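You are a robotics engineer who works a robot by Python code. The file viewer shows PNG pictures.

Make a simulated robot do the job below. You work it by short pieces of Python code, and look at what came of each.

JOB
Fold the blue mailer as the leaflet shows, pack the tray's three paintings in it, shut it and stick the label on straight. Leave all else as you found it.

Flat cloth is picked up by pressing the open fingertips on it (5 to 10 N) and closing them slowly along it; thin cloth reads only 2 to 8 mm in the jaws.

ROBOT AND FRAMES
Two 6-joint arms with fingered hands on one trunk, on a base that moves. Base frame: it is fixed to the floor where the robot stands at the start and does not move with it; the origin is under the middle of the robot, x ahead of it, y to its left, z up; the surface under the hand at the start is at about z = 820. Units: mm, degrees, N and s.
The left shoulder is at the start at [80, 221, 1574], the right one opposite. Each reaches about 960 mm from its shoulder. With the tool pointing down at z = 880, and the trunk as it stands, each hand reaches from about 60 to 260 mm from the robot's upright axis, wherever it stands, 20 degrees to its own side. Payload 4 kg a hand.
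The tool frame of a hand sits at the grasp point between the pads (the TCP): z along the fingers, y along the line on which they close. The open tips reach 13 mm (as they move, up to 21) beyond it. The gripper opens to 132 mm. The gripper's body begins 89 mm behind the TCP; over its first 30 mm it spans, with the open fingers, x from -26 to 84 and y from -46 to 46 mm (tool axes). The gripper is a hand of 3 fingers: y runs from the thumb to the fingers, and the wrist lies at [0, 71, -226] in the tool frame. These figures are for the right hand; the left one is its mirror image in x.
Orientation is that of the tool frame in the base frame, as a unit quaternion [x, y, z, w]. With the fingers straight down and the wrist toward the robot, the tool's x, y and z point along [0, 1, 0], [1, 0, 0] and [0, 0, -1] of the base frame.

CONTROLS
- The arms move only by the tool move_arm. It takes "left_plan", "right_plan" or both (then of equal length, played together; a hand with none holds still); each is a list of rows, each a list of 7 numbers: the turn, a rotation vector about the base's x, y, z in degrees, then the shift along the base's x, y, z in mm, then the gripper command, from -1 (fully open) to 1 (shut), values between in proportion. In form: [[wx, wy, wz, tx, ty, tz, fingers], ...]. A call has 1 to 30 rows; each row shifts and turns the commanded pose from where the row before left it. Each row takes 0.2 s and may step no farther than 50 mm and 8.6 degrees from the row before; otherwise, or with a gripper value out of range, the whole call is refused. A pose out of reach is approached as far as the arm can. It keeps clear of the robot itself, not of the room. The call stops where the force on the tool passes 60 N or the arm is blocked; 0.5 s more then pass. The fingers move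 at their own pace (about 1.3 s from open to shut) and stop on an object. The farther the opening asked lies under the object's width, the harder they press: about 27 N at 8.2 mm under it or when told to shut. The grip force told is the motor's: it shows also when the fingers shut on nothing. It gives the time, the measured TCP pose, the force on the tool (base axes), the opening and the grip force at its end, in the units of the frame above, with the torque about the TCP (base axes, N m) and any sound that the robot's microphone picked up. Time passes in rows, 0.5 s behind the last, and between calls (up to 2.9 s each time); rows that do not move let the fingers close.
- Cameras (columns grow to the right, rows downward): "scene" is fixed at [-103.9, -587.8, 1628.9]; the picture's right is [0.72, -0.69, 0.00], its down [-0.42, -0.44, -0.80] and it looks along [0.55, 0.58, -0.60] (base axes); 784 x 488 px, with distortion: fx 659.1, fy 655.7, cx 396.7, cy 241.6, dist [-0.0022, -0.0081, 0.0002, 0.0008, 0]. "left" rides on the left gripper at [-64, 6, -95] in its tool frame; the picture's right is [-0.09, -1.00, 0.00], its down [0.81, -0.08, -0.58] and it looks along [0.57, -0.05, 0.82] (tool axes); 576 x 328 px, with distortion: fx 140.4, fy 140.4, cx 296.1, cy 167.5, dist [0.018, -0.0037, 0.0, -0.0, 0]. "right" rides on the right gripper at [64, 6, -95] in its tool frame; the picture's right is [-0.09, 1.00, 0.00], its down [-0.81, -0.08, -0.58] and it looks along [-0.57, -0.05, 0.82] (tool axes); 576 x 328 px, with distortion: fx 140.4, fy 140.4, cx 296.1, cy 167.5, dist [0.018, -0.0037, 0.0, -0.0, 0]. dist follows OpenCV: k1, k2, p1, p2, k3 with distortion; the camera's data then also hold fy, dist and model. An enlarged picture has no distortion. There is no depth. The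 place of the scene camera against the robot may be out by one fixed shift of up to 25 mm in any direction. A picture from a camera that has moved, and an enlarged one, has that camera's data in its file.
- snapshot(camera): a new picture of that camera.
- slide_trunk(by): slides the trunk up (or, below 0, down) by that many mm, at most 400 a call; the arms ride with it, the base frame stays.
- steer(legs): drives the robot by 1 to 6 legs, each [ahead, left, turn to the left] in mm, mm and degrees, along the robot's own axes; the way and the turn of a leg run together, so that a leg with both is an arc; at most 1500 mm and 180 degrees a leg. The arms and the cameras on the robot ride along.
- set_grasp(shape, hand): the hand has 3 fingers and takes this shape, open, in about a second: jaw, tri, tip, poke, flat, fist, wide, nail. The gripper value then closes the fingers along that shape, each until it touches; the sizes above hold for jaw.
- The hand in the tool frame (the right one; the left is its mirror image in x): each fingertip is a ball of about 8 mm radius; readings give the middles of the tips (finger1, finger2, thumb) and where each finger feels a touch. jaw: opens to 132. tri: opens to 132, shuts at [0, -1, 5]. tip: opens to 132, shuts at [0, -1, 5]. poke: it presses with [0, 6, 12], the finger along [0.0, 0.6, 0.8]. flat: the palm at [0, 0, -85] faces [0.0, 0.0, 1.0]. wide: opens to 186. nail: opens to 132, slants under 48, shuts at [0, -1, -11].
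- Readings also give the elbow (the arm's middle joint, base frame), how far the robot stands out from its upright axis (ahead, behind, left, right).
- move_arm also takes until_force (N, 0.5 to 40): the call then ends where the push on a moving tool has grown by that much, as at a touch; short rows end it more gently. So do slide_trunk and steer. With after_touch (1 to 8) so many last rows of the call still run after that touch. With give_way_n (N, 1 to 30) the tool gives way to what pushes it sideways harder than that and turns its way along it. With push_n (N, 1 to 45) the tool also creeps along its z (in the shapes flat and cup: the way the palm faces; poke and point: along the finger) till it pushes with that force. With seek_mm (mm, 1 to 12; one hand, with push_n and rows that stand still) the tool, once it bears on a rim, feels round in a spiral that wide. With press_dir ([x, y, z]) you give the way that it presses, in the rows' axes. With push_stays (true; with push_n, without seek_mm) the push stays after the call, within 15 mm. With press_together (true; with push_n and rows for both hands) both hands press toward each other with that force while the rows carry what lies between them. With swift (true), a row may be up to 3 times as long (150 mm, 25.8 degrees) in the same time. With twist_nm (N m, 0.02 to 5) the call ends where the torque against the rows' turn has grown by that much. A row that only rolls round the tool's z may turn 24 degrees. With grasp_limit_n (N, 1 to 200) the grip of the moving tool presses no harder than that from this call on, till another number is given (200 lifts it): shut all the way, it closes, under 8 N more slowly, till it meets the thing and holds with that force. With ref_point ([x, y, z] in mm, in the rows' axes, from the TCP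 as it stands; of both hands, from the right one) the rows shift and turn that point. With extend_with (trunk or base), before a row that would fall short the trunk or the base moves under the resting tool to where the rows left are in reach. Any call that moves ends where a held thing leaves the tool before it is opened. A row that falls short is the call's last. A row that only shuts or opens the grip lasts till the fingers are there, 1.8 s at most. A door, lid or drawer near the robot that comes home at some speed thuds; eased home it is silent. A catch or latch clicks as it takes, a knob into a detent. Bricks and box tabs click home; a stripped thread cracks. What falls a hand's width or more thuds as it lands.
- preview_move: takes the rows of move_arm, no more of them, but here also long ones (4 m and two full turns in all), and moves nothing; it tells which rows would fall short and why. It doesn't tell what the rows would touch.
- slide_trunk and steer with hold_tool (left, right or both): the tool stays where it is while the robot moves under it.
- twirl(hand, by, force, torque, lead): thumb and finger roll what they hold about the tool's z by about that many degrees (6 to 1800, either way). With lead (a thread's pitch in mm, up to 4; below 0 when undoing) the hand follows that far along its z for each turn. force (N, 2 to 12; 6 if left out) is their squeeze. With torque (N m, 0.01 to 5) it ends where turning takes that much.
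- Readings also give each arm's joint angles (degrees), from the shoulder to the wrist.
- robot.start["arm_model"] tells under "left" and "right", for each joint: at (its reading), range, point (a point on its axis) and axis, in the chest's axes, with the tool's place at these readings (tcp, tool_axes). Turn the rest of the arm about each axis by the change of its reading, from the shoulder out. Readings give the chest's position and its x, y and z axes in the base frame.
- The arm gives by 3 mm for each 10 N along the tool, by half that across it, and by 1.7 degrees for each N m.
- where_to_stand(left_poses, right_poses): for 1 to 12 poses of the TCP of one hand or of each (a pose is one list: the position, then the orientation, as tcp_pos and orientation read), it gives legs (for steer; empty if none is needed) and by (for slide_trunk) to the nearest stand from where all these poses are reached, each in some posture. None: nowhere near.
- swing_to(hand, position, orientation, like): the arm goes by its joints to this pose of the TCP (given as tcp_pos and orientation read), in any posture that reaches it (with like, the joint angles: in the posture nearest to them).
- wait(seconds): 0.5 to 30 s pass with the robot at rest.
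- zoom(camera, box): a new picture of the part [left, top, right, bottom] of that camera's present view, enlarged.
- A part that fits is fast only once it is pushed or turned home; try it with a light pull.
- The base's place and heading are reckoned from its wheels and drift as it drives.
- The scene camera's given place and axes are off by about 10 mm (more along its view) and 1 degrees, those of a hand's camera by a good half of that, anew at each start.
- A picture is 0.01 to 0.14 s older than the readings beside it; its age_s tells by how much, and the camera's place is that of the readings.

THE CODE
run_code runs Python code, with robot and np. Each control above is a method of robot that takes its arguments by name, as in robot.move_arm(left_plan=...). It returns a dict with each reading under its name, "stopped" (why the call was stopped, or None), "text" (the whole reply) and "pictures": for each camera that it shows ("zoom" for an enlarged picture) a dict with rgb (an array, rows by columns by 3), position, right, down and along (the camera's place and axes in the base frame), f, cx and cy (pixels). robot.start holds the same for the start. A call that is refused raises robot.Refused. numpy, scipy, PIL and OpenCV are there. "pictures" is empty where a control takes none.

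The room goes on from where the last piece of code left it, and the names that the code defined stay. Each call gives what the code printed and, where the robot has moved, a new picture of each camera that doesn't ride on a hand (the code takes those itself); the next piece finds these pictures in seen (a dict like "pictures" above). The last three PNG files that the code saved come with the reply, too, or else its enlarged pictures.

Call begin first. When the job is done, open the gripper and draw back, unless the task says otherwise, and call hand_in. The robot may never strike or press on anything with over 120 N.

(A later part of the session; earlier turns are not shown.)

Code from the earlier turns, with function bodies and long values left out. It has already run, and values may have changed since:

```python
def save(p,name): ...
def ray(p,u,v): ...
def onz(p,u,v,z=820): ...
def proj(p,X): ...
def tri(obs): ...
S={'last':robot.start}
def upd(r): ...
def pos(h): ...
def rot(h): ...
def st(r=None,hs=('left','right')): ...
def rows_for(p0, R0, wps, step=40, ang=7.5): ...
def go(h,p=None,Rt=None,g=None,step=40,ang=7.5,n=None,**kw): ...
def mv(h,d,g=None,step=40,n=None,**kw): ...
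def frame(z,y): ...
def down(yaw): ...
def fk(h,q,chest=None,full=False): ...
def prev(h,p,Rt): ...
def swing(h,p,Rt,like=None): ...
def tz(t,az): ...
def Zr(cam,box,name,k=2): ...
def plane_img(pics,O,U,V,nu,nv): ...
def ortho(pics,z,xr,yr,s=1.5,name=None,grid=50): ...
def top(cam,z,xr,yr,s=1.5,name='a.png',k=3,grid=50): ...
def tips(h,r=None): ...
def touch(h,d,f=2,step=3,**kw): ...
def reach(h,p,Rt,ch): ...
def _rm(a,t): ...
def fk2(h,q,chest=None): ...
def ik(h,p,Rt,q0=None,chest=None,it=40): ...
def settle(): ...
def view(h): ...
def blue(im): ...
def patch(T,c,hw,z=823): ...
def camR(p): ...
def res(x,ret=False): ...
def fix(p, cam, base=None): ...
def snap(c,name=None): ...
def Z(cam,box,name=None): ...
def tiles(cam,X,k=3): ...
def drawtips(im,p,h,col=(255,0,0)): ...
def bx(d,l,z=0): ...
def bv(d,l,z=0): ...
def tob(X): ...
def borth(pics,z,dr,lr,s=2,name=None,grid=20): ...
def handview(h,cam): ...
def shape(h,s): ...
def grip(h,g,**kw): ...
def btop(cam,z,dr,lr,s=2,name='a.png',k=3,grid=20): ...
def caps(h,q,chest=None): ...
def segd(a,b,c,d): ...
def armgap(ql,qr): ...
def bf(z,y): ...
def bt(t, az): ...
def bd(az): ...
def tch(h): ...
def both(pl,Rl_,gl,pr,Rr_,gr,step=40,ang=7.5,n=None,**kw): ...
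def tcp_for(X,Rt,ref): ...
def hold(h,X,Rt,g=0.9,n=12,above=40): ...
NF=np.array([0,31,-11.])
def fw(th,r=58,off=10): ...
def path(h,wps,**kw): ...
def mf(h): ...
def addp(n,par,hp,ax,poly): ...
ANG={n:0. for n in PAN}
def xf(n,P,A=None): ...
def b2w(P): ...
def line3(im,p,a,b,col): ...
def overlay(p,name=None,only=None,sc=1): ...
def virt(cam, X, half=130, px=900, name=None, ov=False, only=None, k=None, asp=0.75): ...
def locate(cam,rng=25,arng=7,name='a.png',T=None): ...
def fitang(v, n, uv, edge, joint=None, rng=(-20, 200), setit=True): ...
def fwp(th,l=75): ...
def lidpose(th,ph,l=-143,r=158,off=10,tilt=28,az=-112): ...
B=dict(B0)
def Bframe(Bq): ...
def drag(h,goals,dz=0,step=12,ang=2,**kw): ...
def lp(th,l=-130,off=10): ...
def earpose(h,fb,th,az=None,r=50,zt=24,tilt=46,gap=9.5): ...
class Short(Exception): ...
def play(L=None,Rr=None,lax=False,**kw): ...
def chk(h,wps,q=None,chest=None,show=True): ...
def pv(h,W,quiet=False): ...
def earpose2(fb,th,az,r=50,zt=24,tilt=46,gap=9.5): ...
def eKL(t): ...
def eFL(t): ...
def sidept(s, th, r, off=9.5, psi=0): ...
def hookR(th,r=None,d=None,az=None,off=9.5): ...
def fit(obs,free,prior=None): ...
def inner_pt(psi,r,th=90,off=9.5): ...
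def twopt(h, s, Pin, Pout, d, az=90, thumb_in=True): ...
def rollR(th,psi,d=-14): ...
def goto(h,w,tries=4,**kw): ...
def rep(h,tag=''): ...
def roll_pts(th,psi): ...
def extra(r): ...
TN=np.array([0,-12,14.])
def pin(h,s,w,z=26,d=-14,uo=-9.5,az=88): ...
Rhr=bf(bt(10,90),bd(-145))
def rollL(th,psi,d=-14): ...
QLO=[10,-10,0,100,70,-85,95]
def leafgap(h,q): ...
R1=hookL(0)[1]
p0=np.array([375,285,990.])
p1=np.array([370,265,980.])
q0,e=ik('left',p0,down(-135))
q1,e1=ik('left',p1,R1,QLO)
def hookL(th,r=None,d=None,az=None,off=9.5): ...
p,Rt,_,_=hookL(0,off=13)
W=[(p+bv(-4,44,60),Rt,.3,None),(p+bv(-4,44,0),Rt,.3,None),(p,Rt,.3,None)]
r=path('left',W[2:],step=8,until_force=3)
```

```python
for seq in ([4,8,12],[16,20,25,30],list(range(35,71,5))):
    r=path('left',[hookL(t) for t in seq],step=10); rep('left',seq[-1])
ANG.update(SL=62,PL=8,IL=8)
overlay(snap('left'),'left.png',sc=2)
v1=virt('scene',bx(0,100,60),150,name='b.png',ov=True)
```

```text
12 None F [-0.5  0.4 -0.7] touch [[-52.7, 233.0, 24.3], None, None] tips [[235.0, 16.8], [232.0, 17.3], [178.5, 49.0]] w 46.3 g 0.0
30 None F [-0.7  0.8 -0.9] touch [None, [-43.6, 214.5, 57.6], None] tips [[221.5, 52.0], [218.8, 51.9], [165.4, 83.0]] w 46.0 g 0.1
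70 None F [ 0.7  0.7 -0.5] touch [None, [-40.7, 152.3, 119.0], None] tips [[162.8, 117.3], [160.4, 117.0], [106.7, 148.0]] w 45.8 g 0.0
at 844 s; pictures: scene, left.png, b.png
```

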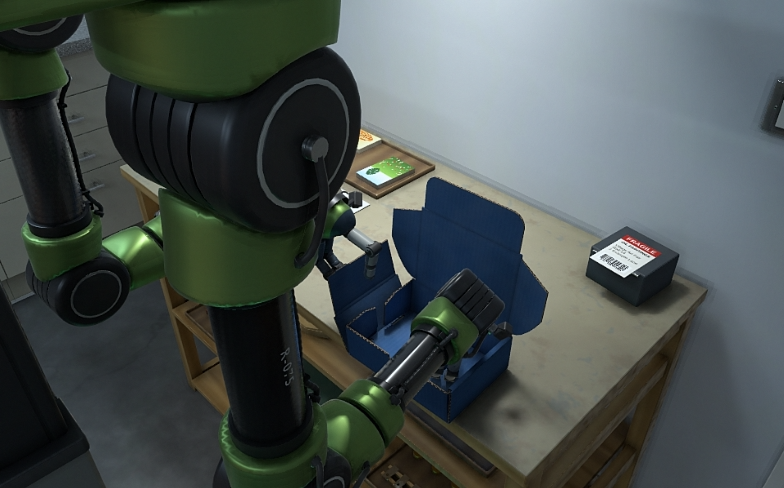

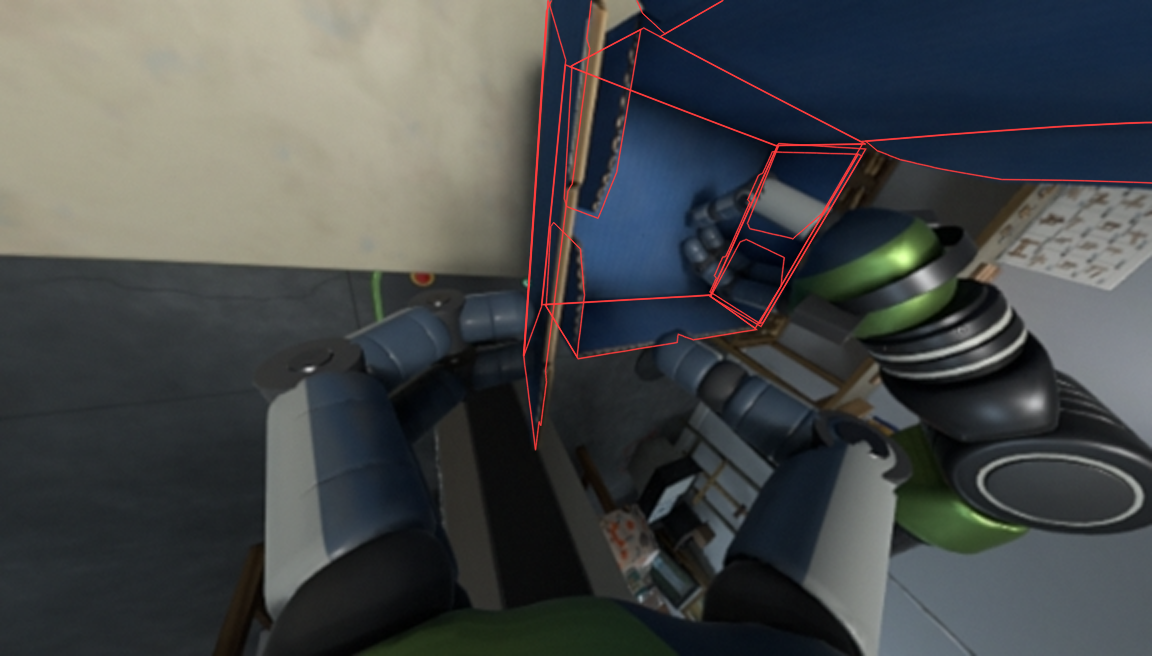

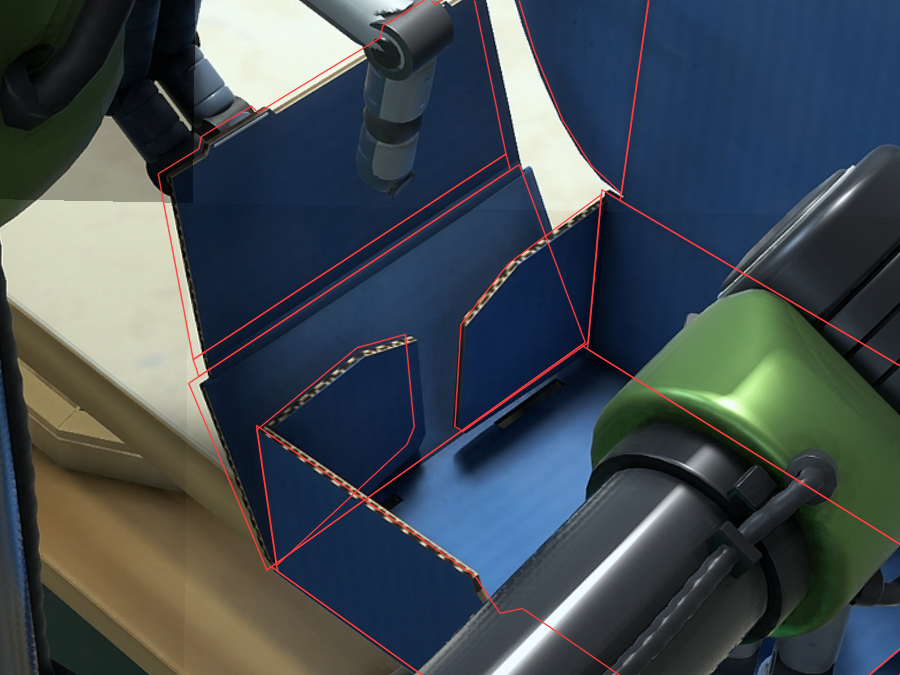

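```python
r=path('left',[hookL(t) for t in (75,80,85,90,95,100)],step=10); rep('left',100)
r=path('left',[hookL(t) for t in np.arange(95,44,-5)],step=15); rep('left',45)
go('left',pos('left')-rot('left').apply([0,-6,5]),g=-0.2,n=3); grip('left',-0.2)
go('left',pos('left')+bv(-5,25,70),step=20)
ANG.update(SL=63,PL=0,IL=2)
v=virt('left',bx(0,130,70),150,name='a.png',ov=True)
chk('left',[(bx(-20,250,150),rollL(52,0)[1])]);
```

```text
100 None F [0.2 1.8 0.1] touch [None, [-45.6, 88.9, 119.8], None] tips [[98.0, 126.3], [95.3, 126.5], [41.8, 156.9]] w 46.1 g 0.1
45 None F [-0.4  0.2 -0.1] touch None tips [[202.7, 81.9], [199.7, 82.2], [146.7, 113.0]] w 46.0 g 0.1
[-20. 250. 150.] [  26.5   -4.6    0.   110.4   73.1 -111.    99.7] 0.0
at 855 s; pictures: scene, a.png
```

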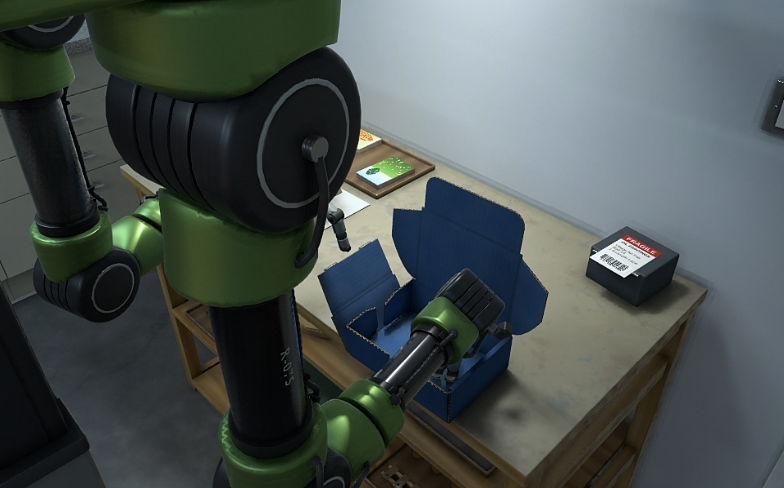

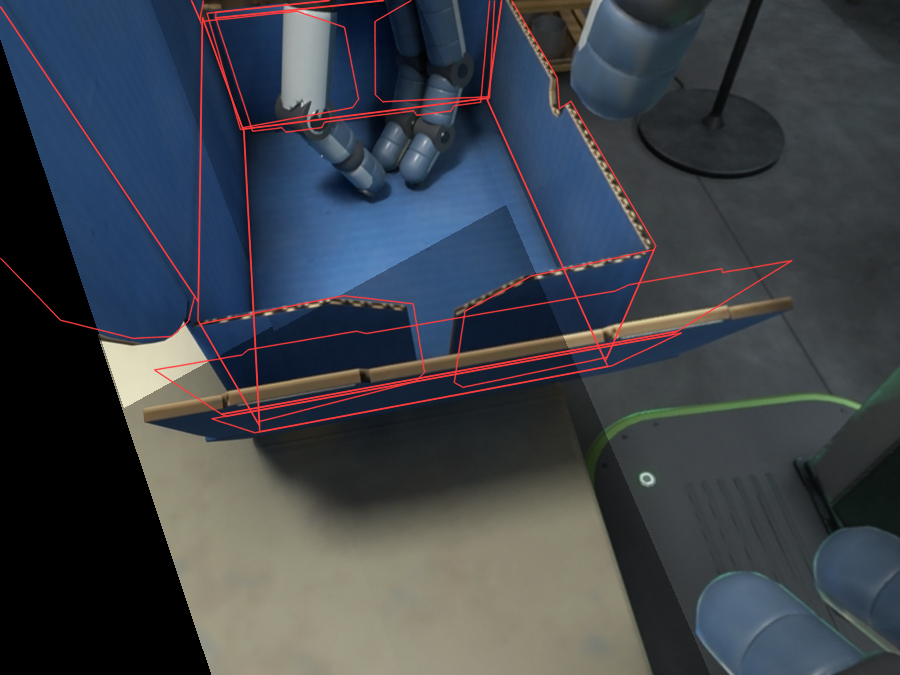

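```python
fit([(v,'IL',(71.5,256.5),(145,413)),(v,'IL',(-71.5,256.5),(791,302)),(v,'F',(-148,106),(650,249)),(v,'K',(148,106),(192,324)),(v,'SL',(79,180.5),(207,440)),(v,'SL',(-79,180.5),(680,356))],['x','y','a','SL','IL'])
p,Rt,g,_=rollL(47,0)
path('left',[(bx(-20,255,150),Rt,-0.2,None)],step=20); shape('left','jaw'); grip('left',g)
r=path('left',[(p+bv(0,10,20),Rt,g,None),(p,Rt,g,None)],step=10,until_force=3); rep('left')
for seq in ([(52,0),(57,2),(62,5),(67,10),(72,15),(77,20),(82,25),(86,30),(90,35)],[(90,t) for t in range(42,92,8)]):
    r=path('left',[rollL(*a) for a in seq],step=8); rep('left',seq[-1])
ANG.update(SL=90,PL=45,IL=45)
overlay(snap('left'),'left.png',sc=2)
v1=virt('scene',bx(0,90,60),130,name='b.png',ov=False)
```

```text
{'x': 456.4, 'y': -40.3, 'a': 4.3, 'SL': 58.0, 'IL': 5.9} res [0.2 0.5 0.4 0.8 0.5 0.3]
 None F [-0.2  0.  -0.5] touch None tips [[275.1, 57.8], [273.9, 58.4], [207.6, 95.6]] w 60.1 g 0.0
(90, 35) None F [-0.1  2.   0.4] touch [None, None, [-16.9, 75.6, 127.2]] tips [[152.0, 95.9], [150.8, 96.7], [84.5, 133.8]] w 60.3 g 0.1
(90, 90) None F [-0.1  1.1  2.1] touch [None, [-25.8, 108.0, 50.8], [-8.7, 45.6, 81.3]] tips [[116.6, 51.3], [115.2, 51.2], [47.5, 89.4]] w 61.6 g 0.1
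at 874 s; pictures: scene, left.png, b.png
```

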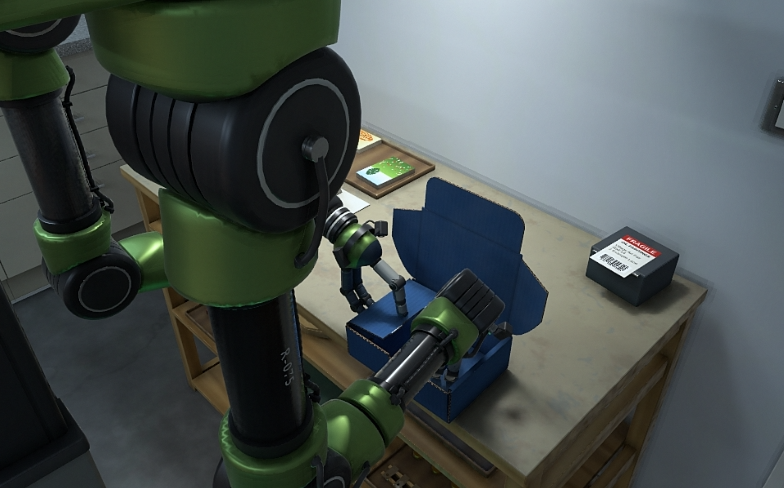

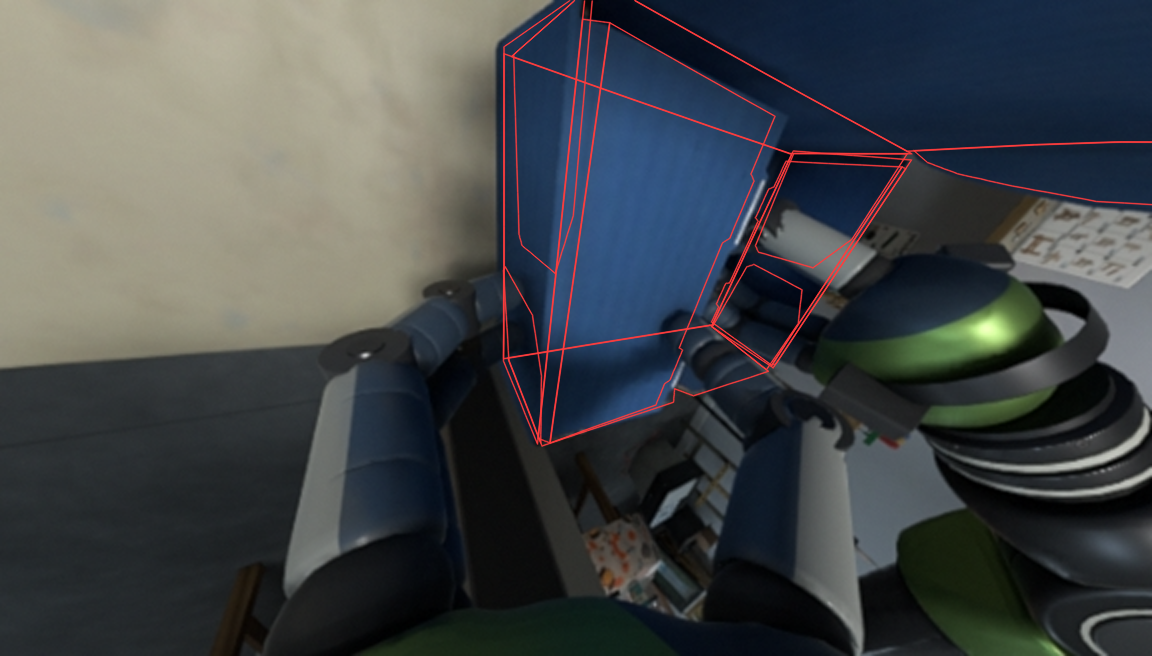

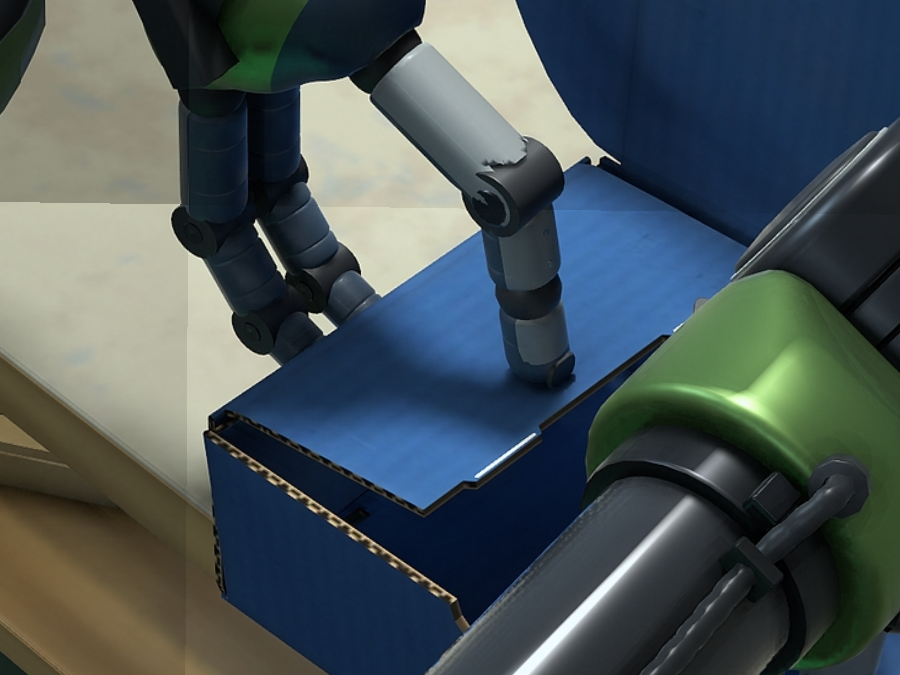

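```python
for t in (102,114,126,138,150,160,170,180):
    goto('left',rollL(90,t),step=5,ang=3,grasp_limit_n=15); rep('left',t)
    if np.linalg.norm(mf('left'))>10: break
v=virt('right',bx(0,100,25),110,name='a.png',ov=False)
v1=virt('scene',bx(0,90,40),110,name='b.png',ov=False)
```

```text
102 None F [1.  1.8 2.1] touch [[-6.6, 108.7, 51.8], [-29.8, 109.3, 52.2], [-13.8, 53.5, 69.9]] tips [[116.6, 52.3], [115.4, 52.6], [54.0, 76.8]] w 50.2 g 0.8
114 None F [-0.7  1.8  2.6] touch [None, [-27.4, 109.1, 48.9], [-11.3, 51.2, 60.3]] tips [[117.3, 49.0], [115.7, 49.5], [49.1, 67.9]] w 52.5 g 0.1
126 None F [1.1 0.3 2.5] touch [[-4.5, 108.1, 46.3], [-28.3, 107.8, 47.0], [-11.1, 60.4, 49.8]] tips [[116.5, 45.5], [114.9, 46.4], [56.1, 57.0]] w 43.6 g 1.4
138 None F [ 0.8 -0.1  1.9] touch [[-4.0, 109.9, 41.0], [-26.7, 109.8, 41.2], [-11.2, 70.0, 40.6]] tips [[117.8, 41.3], [116.7, 41.4], [65.2, 44.8]] w 35.3 g 1.0
150 None F [1.  2.1 3.5] touch [[-4.2, 109.2, 38.4], [-26.9, 109.0, 37.7], [-11.2, 76.8, 35.5]] tips [[115.8, 39.1], [116.1, 39.1], [70.7, 39.2]] w 30.6 g 1.2
160 None F [-0.   0.8  5.7] touch [[-5.9, 108.9, 35.6], [-28.8, 110.2, 35.4], [-13.3, 86.5, 31.9]] tips [[116.8, 35.0], [116.7, 34.5], [80.1, 34.0]] w 23.7 g 2.6
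170 None F [-2.  -3.4  5.3] touch [[-5.8, 110.2, 35.4], [-28.4, 108.5, 35.2], [-14.8, 86.2, 32.1]] tips [[114.9, 35.8], [115.3, 35.0], [81.6, 33.5]] w 24.6 g 14.8
180 None F [ -4.  -10.8  10.4] touch [[-2.7, 111.6, 35.2], [-26.0, 112.2, 34.2], [-10.7, 88.8, 31.0]] tips [[116.5, 34.5], [117.0, 34.6], [82.8, 33.7]] w 24.9 g 15.4
at 887 s; pictures: scene, a.png, b.png
```

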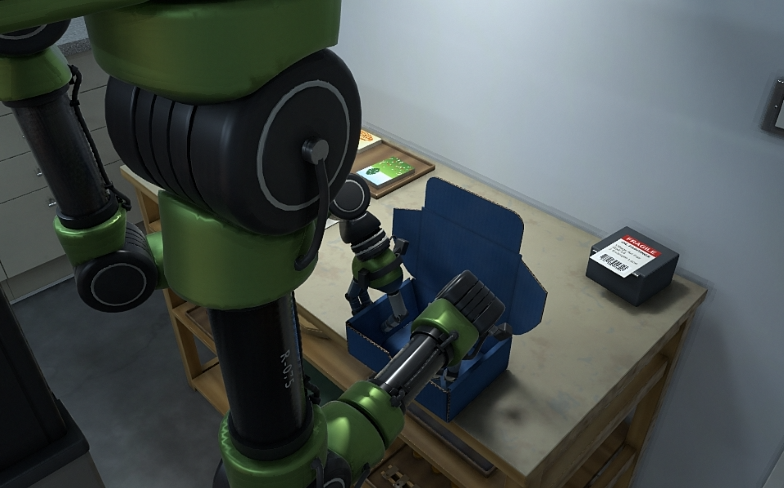

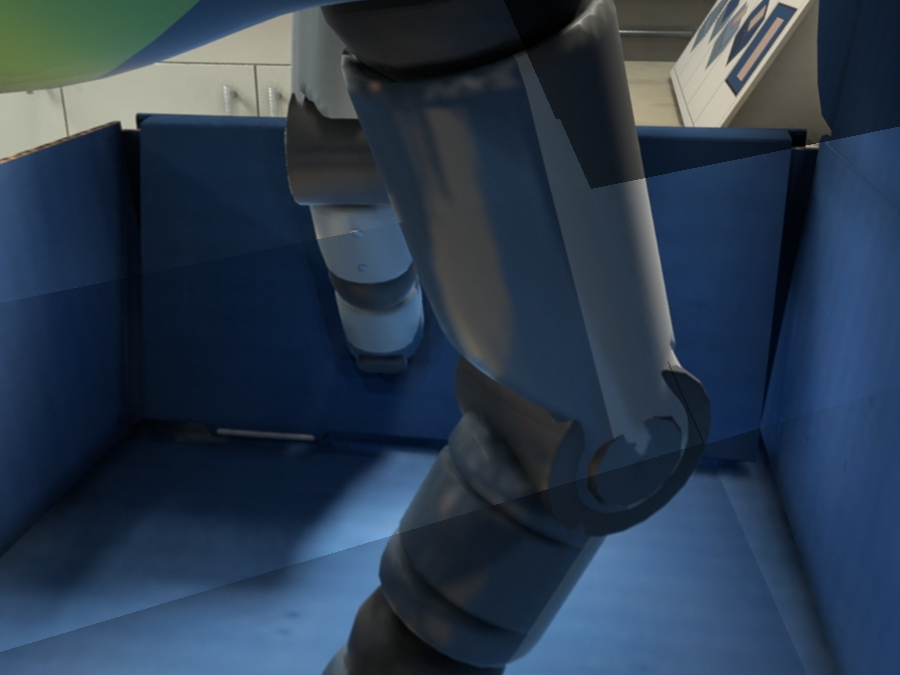

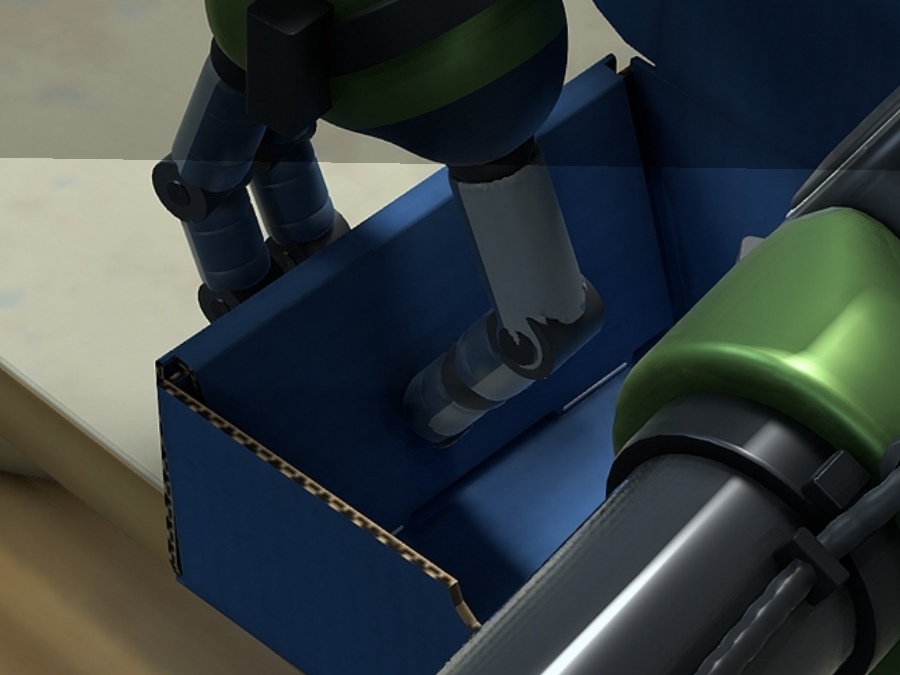

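```python
goto('left',pin('left',1,38,z=30,uo=-10.5),step=4,grasp_limit_n=27); rep('left','open')
goto('left',pin('left',1,38,z=19,uo=-10.5),step=4); rep('left','low')
for w,z in ((28,19),(22,20),(16,22),(11,24)):
    goto('left',pin('left',1,w,z=z,uo=-9.5),step=2); rep('left',w); print(extra(S['mv']))
    if np.linalg.norm(mf('left'))>12: break
v=virt('right',bx(0,100,25),110,name='a.png',ov=False)
v1=virt('scene',bx(0,90,40),110,name='b.png',ov=False)
```

```text
open None F [ 0.2 -0.4  0.9] touch [None, None, [-10.7, 74.0, 21.7]] tips [[124.3, 25.0], [123.2, 25.1], [66.0, 25.8]] w 40.1 g 0.1
low None F [-0.4  0.1  0.1] touch [None, None, [-13.8, 69.9, 15.3]] tips [[118.1, 19.7], [119.0, 18.5], [62.9, 21.1]] w 37.5 g 0.0
28 None F [-0.8  0.6  0.3] touch [[-3.9, 109.5, 20.2], [-26.9, 109.1, 19.4], [-13.7, 81.5, 17.2]] tips [[116.7, 19.5], [117.3, 18.3], [73.0, 20.4]] w 29.2 g 5.8
[]
22 None F [ 0.2 -1.4 -0.2] touch [None, [-26.9, 110.7, 21.3], [-14.2, 86.0, 19.5]] tips [[117.5, 21.2], [117.6, 21.5], [78.7, 21.2]] w 21.7 g 2.3
[]
16 None F [ 0.9 -2.2 -0.5] touch [[-3.6, 110.4, 21.0], [-26.6, 109.5, 21.6], [-13.6, 91.8, 21.7]] tips [[115.8, 20.2], [116.2, 21.2], [84.1, 21.8]] w 18.9 g 10.8
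[]
!! ['heard: click, click']
11 None F [-0.1  0.2 -4. ] touch [[-2.4, 109.4, 22.7], [-26.0, 109.8, 22.9], [-13.4, 100.7, 23.7]] tips [[116.1, 23.1], [117.1, 23.3], [92.8, 24.4]] w 11.0 g 4.5
[]
at 899 s; pictures: scene, a.png, b.png
```

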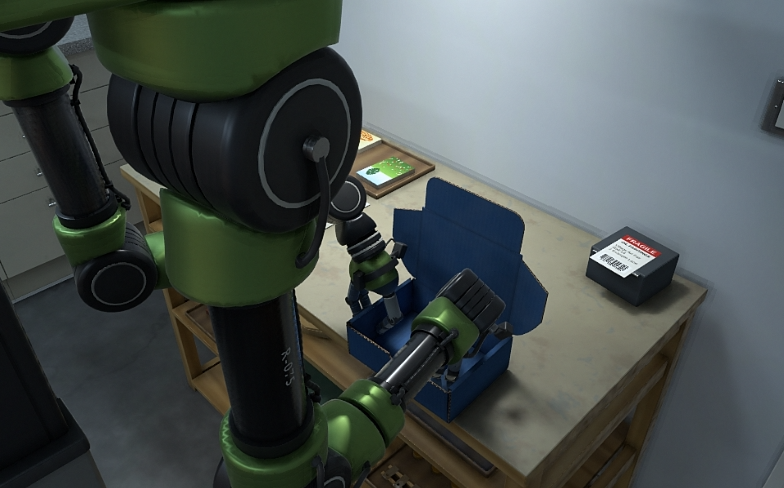

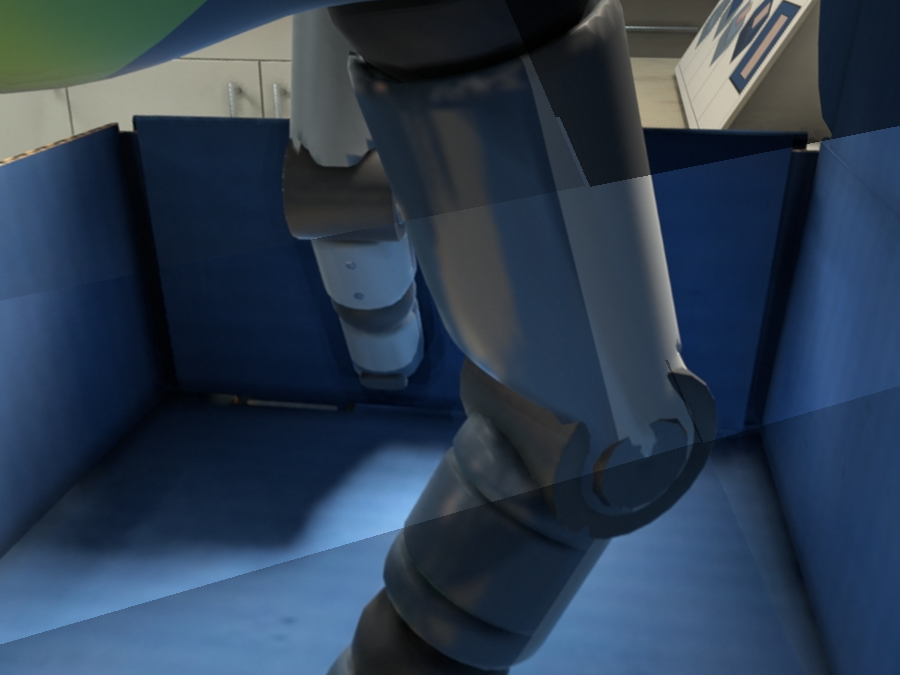

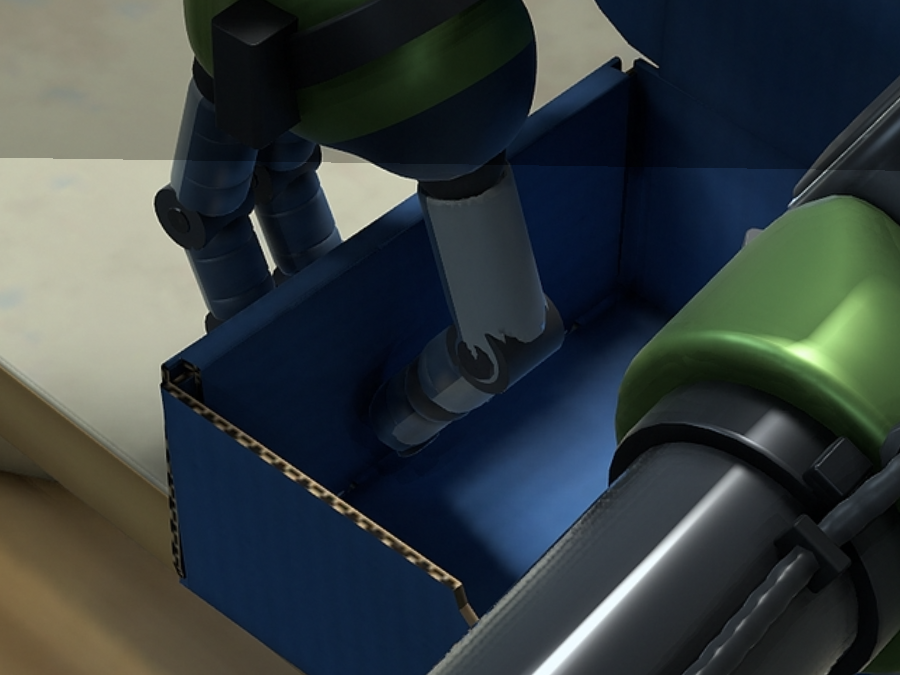

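```python
import inspect
print(B, ANG)
for h in ['left','right']:
    print(h,pos(h),rot(h).round(2) if hasattr(rot(h),'round') else rot(h))
print(S['last']['text'])
```

```text
{'c': array([456.4, -40.3]), 'a': 4.345284787877801} {'base': 0.0, 'F': 85.17267116900689, 'K': 86.35406567480939, 'Lid': -3.54209132731155, 'T': 0.0, 'FL': 85.4330778666245, 'KL': 92.41200108603012, 'DL': 0.0, 'SL': 90, 'PL': 45, 'IL': 45, 'FR': 90, 'KR': 90, 'DR': 15, 'SR': 90, 'PR': 90, 'IR': 90}
left [434.7  64.8 847.1] Rotation.from_matrix(array([[-1. , -0.1,  0. ],
                            [-0.1,  1. , -0. ],
                            [-0. , -0. , -1. ]]))
right [457.1 -77.3 839.8] Rotation.from_matrix(array([[ 0.6, -0.8, -0. ],
                            [-0.8, -0.6,  0.2],
                            [-0.1, -0.1, -1. ]]))
clock: 898.9
left_tcp_pos: [434.7, 64.8, 847.1]
left_orientation: [-0.055, 0.998, -0.002, 0.001]
left_force: [0.7, -0.7, -3.3]
left_mean force: [-0.05, 0.2, -4.01]
left_wrist_torque: [0.02, 0.0, -0.03]
left_grip_width: 11.0
left_grasp_force: 4.5
left_shape: jaw
left_fingertips: [[-12.1, 9.3, 4.0], [12.2, 11.1, 3.7], [-0.4, -13.7, 2.8]]
left_touch: [[-11.3, 2.6, 4.4], [12.3, 3.8, 4.2], [0.0, -5.7, 3.4]]
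left_joint angles: [-13.9, -3.8, 0.0, 100.0, 37.7, -82.0, 109.5]
left_elbow: [93.8, 217.5, 1072.1]
right_tcp_pos: [457.1, -77.3, 839.8]
right_orientation: [0.899, -0.429, -0.039, -0.077]
right_force: [-1.1, 0.1, 18.3]
right_mean force: [-1.36, 0.25, 18.13]
right_still pressing with: 18
right_wrist_torque: [-0.27, -0.04, -0.03]
right_grip_width: 6.8
right_grasp_force: 0.0
right_shape: jaw
right_fingertips: [[11.6, 10.5, 6.2], [-12.1, 11.1, 4.9], [0.7, -12.3, 3.7]]
right_touch: [[15.6, 9.7, 13.9], -, -]
right_joint angles: [-10.8, -8.0, 0.0, 101.1, 30.8, -56.8, 146.0]
right_elbow: [64.2, -224.4, 1074.7]
trunk travel left (down, up): [-704.0, 136.0]
robot x, y, heading: [-2.3, 3.9, -0.3]
stands out: [523.0, 290.0, 308.0, 304.0]
chest position: [-0.6, -0.7, 1451.1]
chest axes: [[1.0, 0.0, -0.0002], [0.0, 1.0, -0.0003], [0.0002, 0.0003, 1.0]]
heard: click, click
at 899 s; pictures: none, as the robot has not moved
```

```python
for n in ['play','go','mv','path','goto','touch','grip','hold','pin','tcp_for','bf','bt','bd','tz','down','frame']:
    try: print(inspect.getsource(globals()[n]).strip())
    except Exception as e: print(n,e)
grip('left',0.5)
mv('left',[0,0,85],step=25)
rep('left'); rep('right')
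ANG.update(SL=90,PL=90,IL=90)
v=virt('scene',bx(0,0,40),half=170,px=1000,name='a.png')
```

```text
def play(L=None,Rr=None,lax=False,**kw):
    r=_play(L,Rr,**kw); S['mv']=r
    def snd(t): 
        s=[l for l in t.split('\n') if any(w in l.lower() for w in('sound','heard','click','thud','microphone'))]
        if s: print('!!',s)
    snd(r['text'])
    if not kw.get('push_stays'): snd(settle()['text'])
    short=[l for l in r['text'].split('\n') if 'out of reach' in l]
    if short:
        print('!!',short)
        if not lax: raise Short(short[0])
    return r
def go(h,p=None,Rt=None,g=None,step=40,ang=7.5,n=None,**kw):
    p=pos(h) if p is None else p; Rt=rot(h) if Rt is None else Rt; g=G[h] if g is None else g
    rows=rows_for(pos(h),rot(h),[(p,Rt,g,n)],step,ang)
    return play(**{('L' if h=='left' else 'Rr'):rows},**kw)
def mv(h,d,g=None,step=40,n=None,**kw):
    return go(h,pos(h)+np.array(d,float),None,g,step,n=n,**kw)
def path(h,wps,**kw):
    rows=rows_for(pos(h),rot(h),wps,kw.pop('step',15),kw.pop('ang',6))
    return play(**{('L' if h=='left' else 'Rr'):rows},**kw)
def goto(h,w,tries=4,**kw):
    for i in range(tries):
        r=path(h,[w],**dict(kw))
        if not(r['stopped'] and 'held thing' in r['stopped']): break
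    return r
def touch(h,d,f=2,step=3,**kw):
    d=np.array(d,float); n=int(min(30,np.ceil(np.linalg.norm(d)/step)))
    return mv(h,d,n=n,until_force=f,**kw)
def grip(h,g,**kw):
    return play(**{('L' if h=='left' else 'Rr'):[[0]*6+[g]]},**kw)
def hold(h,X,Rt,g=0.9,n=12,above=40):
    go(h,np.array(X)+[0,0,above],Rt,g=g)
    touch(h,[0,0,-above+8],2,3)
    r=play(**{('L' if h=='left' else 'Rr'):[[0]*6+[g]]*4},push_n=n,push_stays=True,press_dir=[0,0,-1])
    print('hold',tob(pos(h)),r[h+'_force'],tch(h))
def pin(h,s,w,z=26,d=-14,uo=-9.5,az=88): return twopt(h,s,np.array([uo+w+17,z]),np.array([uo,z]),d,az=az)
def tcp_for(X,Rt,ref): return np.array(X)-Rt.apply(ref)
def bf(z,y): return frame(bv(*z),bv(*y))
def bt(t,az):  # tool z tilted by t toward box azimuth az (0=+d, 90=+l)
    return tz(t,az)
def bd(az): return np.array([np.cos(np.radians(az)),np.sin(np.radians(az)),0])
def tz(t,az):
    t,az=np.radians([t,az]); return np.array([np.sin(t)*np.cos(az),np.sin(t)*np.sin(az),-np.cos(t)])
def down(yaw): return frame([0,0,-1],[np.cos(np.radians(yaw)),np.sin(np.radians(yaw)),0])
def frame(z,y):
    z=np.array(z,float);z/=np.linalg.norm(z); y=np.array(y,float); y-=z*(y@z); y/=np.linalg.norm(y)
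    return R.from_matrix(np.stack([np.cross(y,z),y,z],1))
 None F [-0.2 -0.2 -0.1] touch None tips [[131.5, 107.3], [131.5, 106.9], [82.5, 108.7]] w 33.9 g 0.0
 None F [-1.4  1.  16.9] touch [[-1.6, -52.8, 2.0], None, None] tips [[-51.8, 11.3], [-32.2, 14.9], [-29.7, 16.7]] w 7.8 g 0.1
at 904 s; pictures: scene, a.png
```

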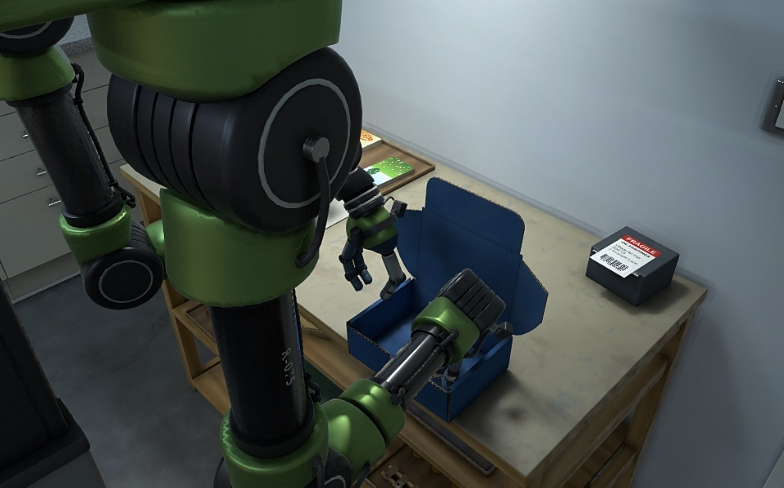

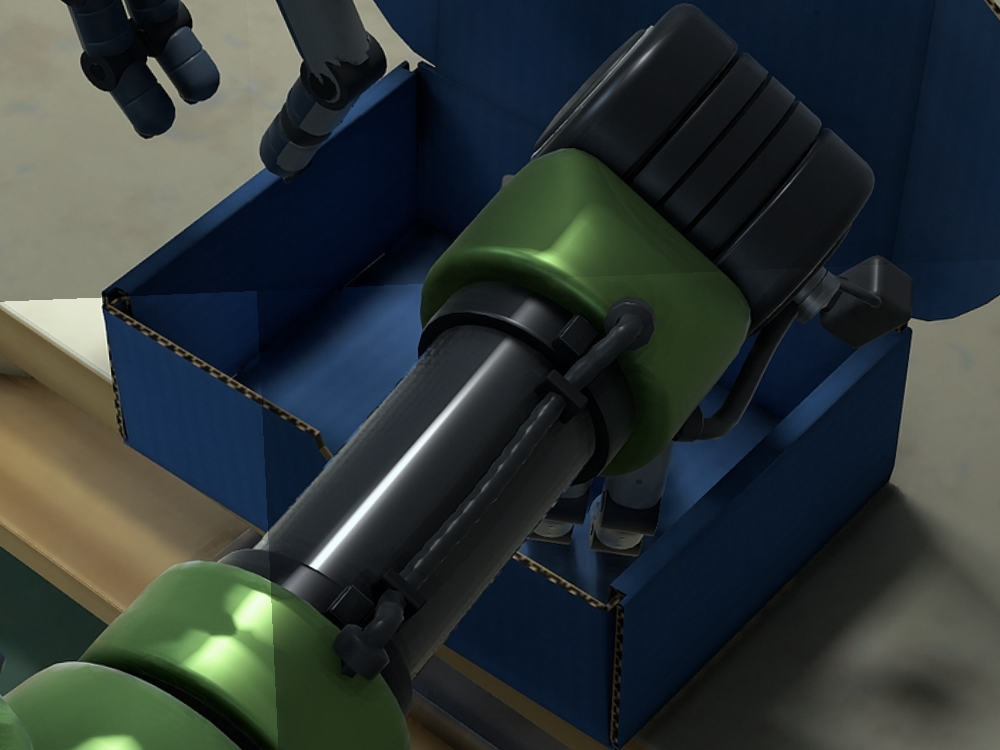

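```python
Rp=bf(bt(0,0),bd(142))
p1=tcp_for(bx(5,103,77),Rp,TN)
chk('left',[(p1+[0,0,30],Rp),(p1,Rp)])
go('left',p1+[0,0,25],Rp,g=1.0)
grip('left',1.0)
r=touch('left',[0,0,-32],2,2)
print(tob(pos('left')+rot('left').apply(TN)),r['stopped'],mf('left'),tch('left'))
v=virt('scene',bx(0,90,40),half=100,px=900,name='a.png')
```

```text
[ -4. 110. 121.] [-20.   -6.3   0.  118.2   9.2 -73.  166.8] 0.0
[ -4. 110.  91.] [-20.   -7.4   0.  114.1   9.5 -67.9 165.9] 0.0
[  4.4 102.5  73.3] stopped in row 16 (left hand): the force on the tool changed by as much as was asked; the commanded pose now lies on the row's line, as far along as the tool got [0.1 0.1 0.2] None
at 912 s; pictures: scene, a.png
```

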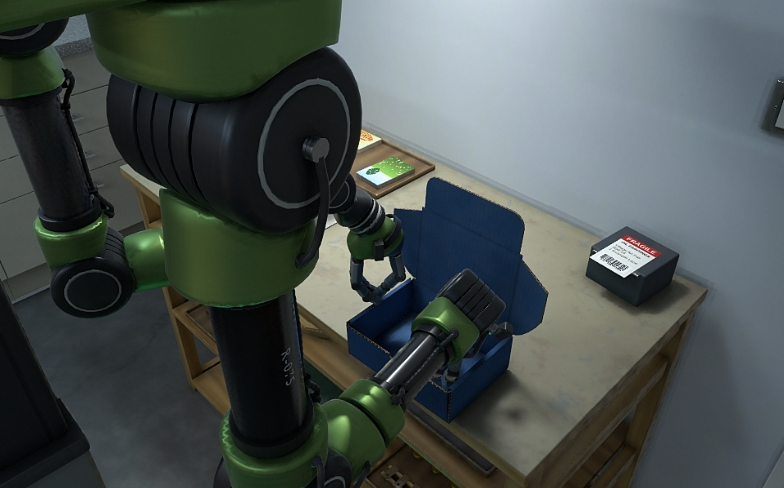

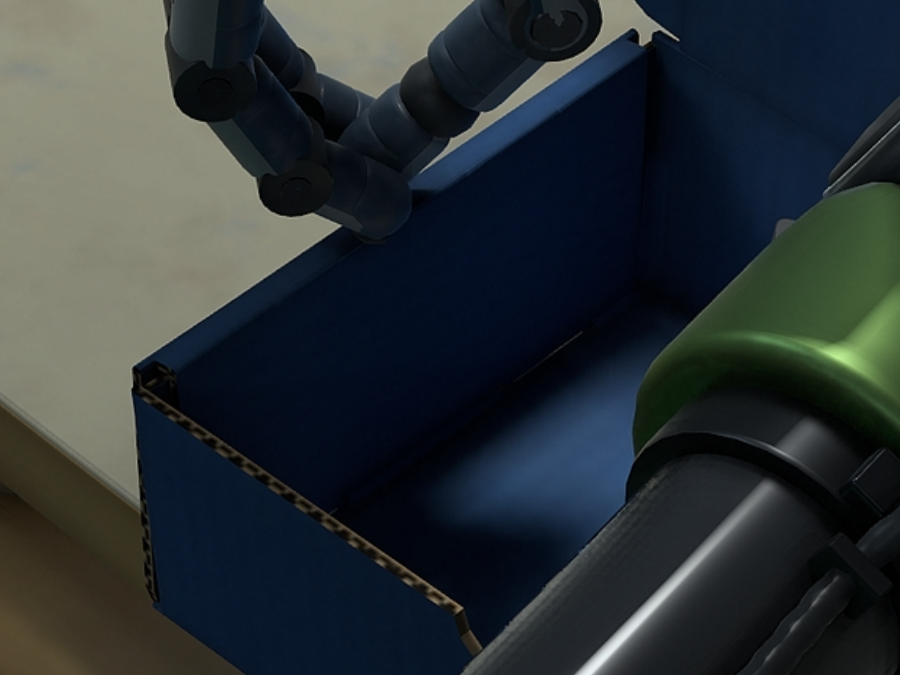

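```python
for n in (15,28):
    r=play(L=[[0]*6+[1.0]]*6,push_n=n,press_dir=[0,0,-1])
    print(n,tob(pos('left')+rot('left').apply(TN)),r['left_force'],r['stopped'],tch('left'))
mv('left',[0,0,40],step=20)
v=virt('scene',bx(0,90,30),half=90,px=900,name='a.png')
Z('left',[0,0,576,328],'b.png')
```

```text
15 [  3.9 101.6  70.6] [-1.7, 1.9, 15.4] None None
28 [ 6.7 99.  67.4] [1.0, 0.0, 24.1] None [None, None, [-5.7, 106.2, 78.0]]
at 918 s; pictures: scene, a.png, b.png
```

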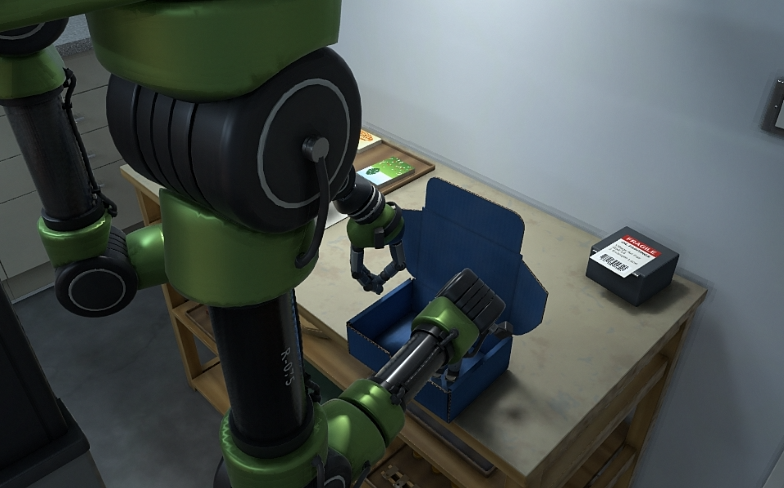

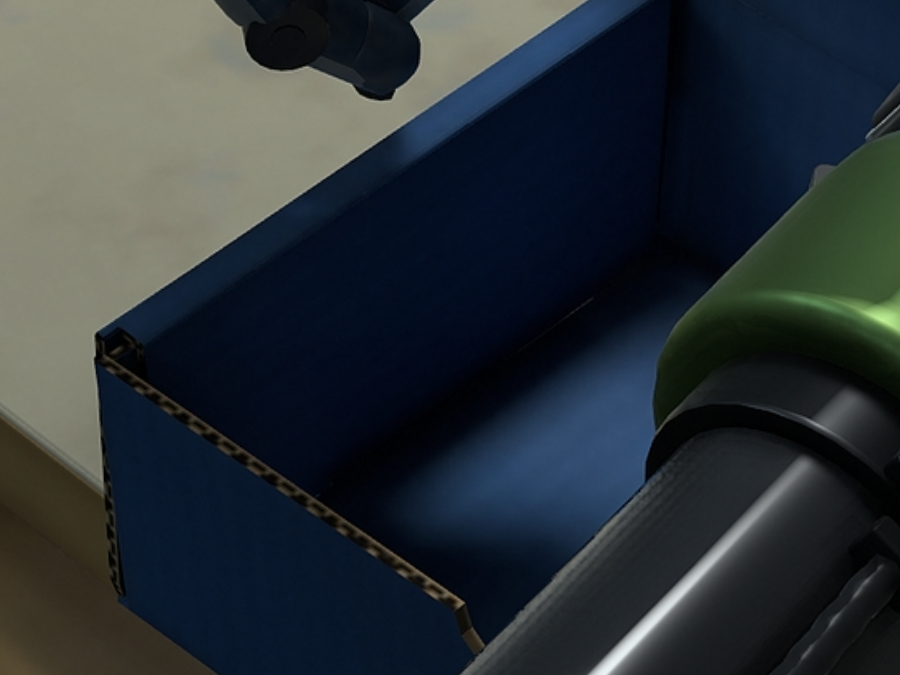

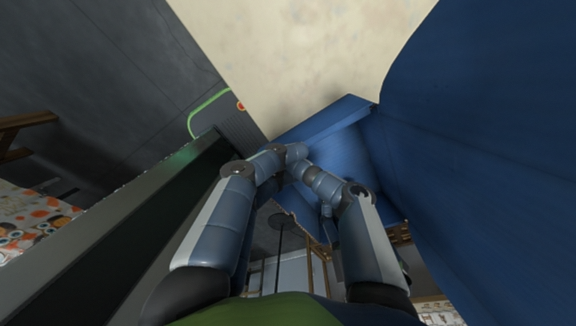

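```python
Rg=bf(bt(0,0),bd(90))
pg=bx(-10,104.5,52)
chk('left',[(pg+[0,0,70],Rg),(pg,Rg)])
go('left',pg+[0,0,70],Rg,g=0.45)
r=touch('left',[0,0,-70],3,6); print(r['stopped']); rep('left')
grip('left',1.0,grasp_limit_n=20); rep('left')
mv('right',[0,0,110],step=20); rep('right')
go('right',np.array([400,-230,1020.]),rot('right'))
v=virt('scene',bx(0,0,60),half=200,px=1000,name='a.png',ov=True)
```

```text
[-10. 104. 122.] [-13.6  -0.5   0.  112.   38.  -95.6 117.4] 0.0
[-10. 104.  52.] [-13.7  -2.2   0.  102.   37.8 -86.4 110.2] 0.0
None
 None F [-0.1 -0.2 -0.1] touch None tips [[129.8, 49.8], [130.1, 49.1], [76.5, 50.3]] w 36.1 g 0.1
 None F [ 0.2 -0.9  0. ] touch [[0.4, 109.9, 48.3], [-22.4, 110.4, 49.2], [-11.0, 99.8, 50.8]] tips [[114.6, 48.7], [114.9, 48.5], [93.4, 50.8]] w 6.6 g 20.0
 None F [-0.   0.1 -0.5] touch None tips [[-51.2, 114.9], [-32.1, 119.9], [-29.6, 121.6]] w 7.1 g 0.0
at 931 s; pictures: scene, a.png
```

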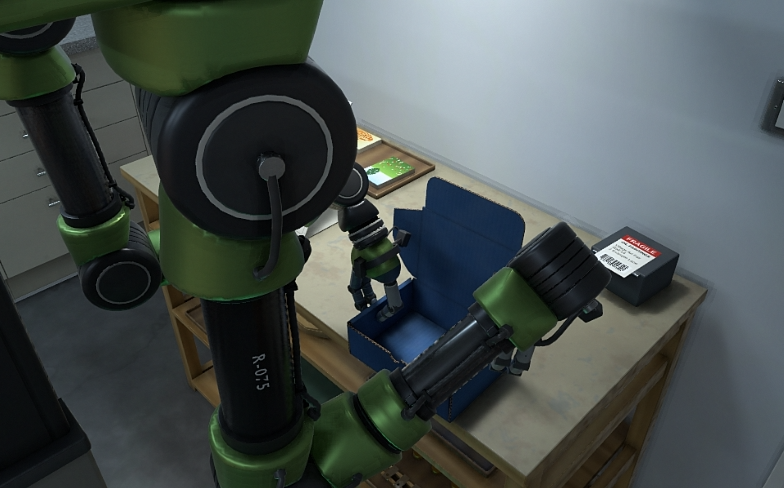

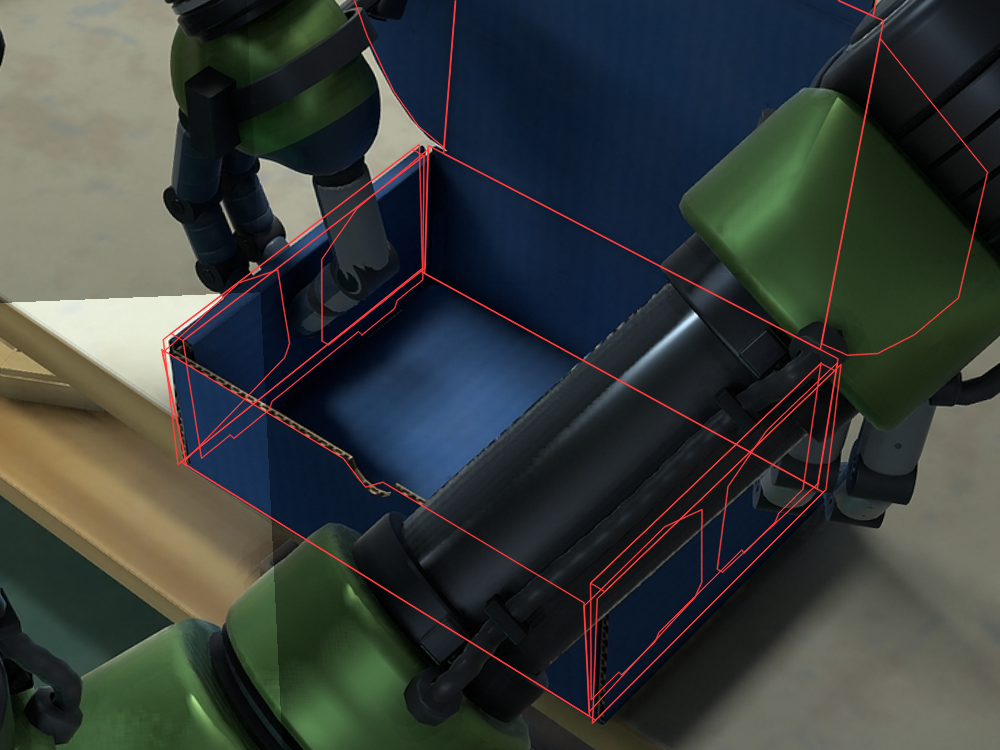

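```python
r=drag('left',[(490,-22,2),(515,0,0)],dz=1,step=10); print(r['stopped']); rep('left')
grip('left',0.45)
mv('left',[0,0,90],step=25)
go('right',np.array([380,-330,1000.]),rot('right'))
v=virt('scene',bx(0,0,100),half=230,px=1000,name='a.png',ov=True)
v2=virt('scene',[840,540,830],half=170,px=1000,name='b.png')
st()
```

```text
None
 None F [ 0.2 -0.3 -0. ] touch [[-1.1, 108.3, 50.2], [-24.1, 107.8, 48.3], [-13.1, 98.2, 50.3]] tips [[113.5, 49.7], [113.2, 48.3], [91.8, 50.6]] w 6.8 g 20.0
left [502.  103.  964.5] y [-0.0, 1.0, -0.0] z [0.0, -0.0, -1.0] F [-0.4, -0.4, 0.6] w 36.4 g 0.1 J [-6.2, 8.8, 0.0, 105.2, 41.4, -104.1, 110.4]
right [ 377.8 -327.6 1001. ] y [-0.78, -0.62, -0.1] z [-0.01, 0.18, -0.98] F [0.0, 0.5, 0.3] w 7.1 g 0.1 J [38.0, -6.6, 0.0, 127.2, 49.4, -107.5, 127.4]
t 939.9 stopped None []
at 940 s; pictures: scene, a.png, b.png
```

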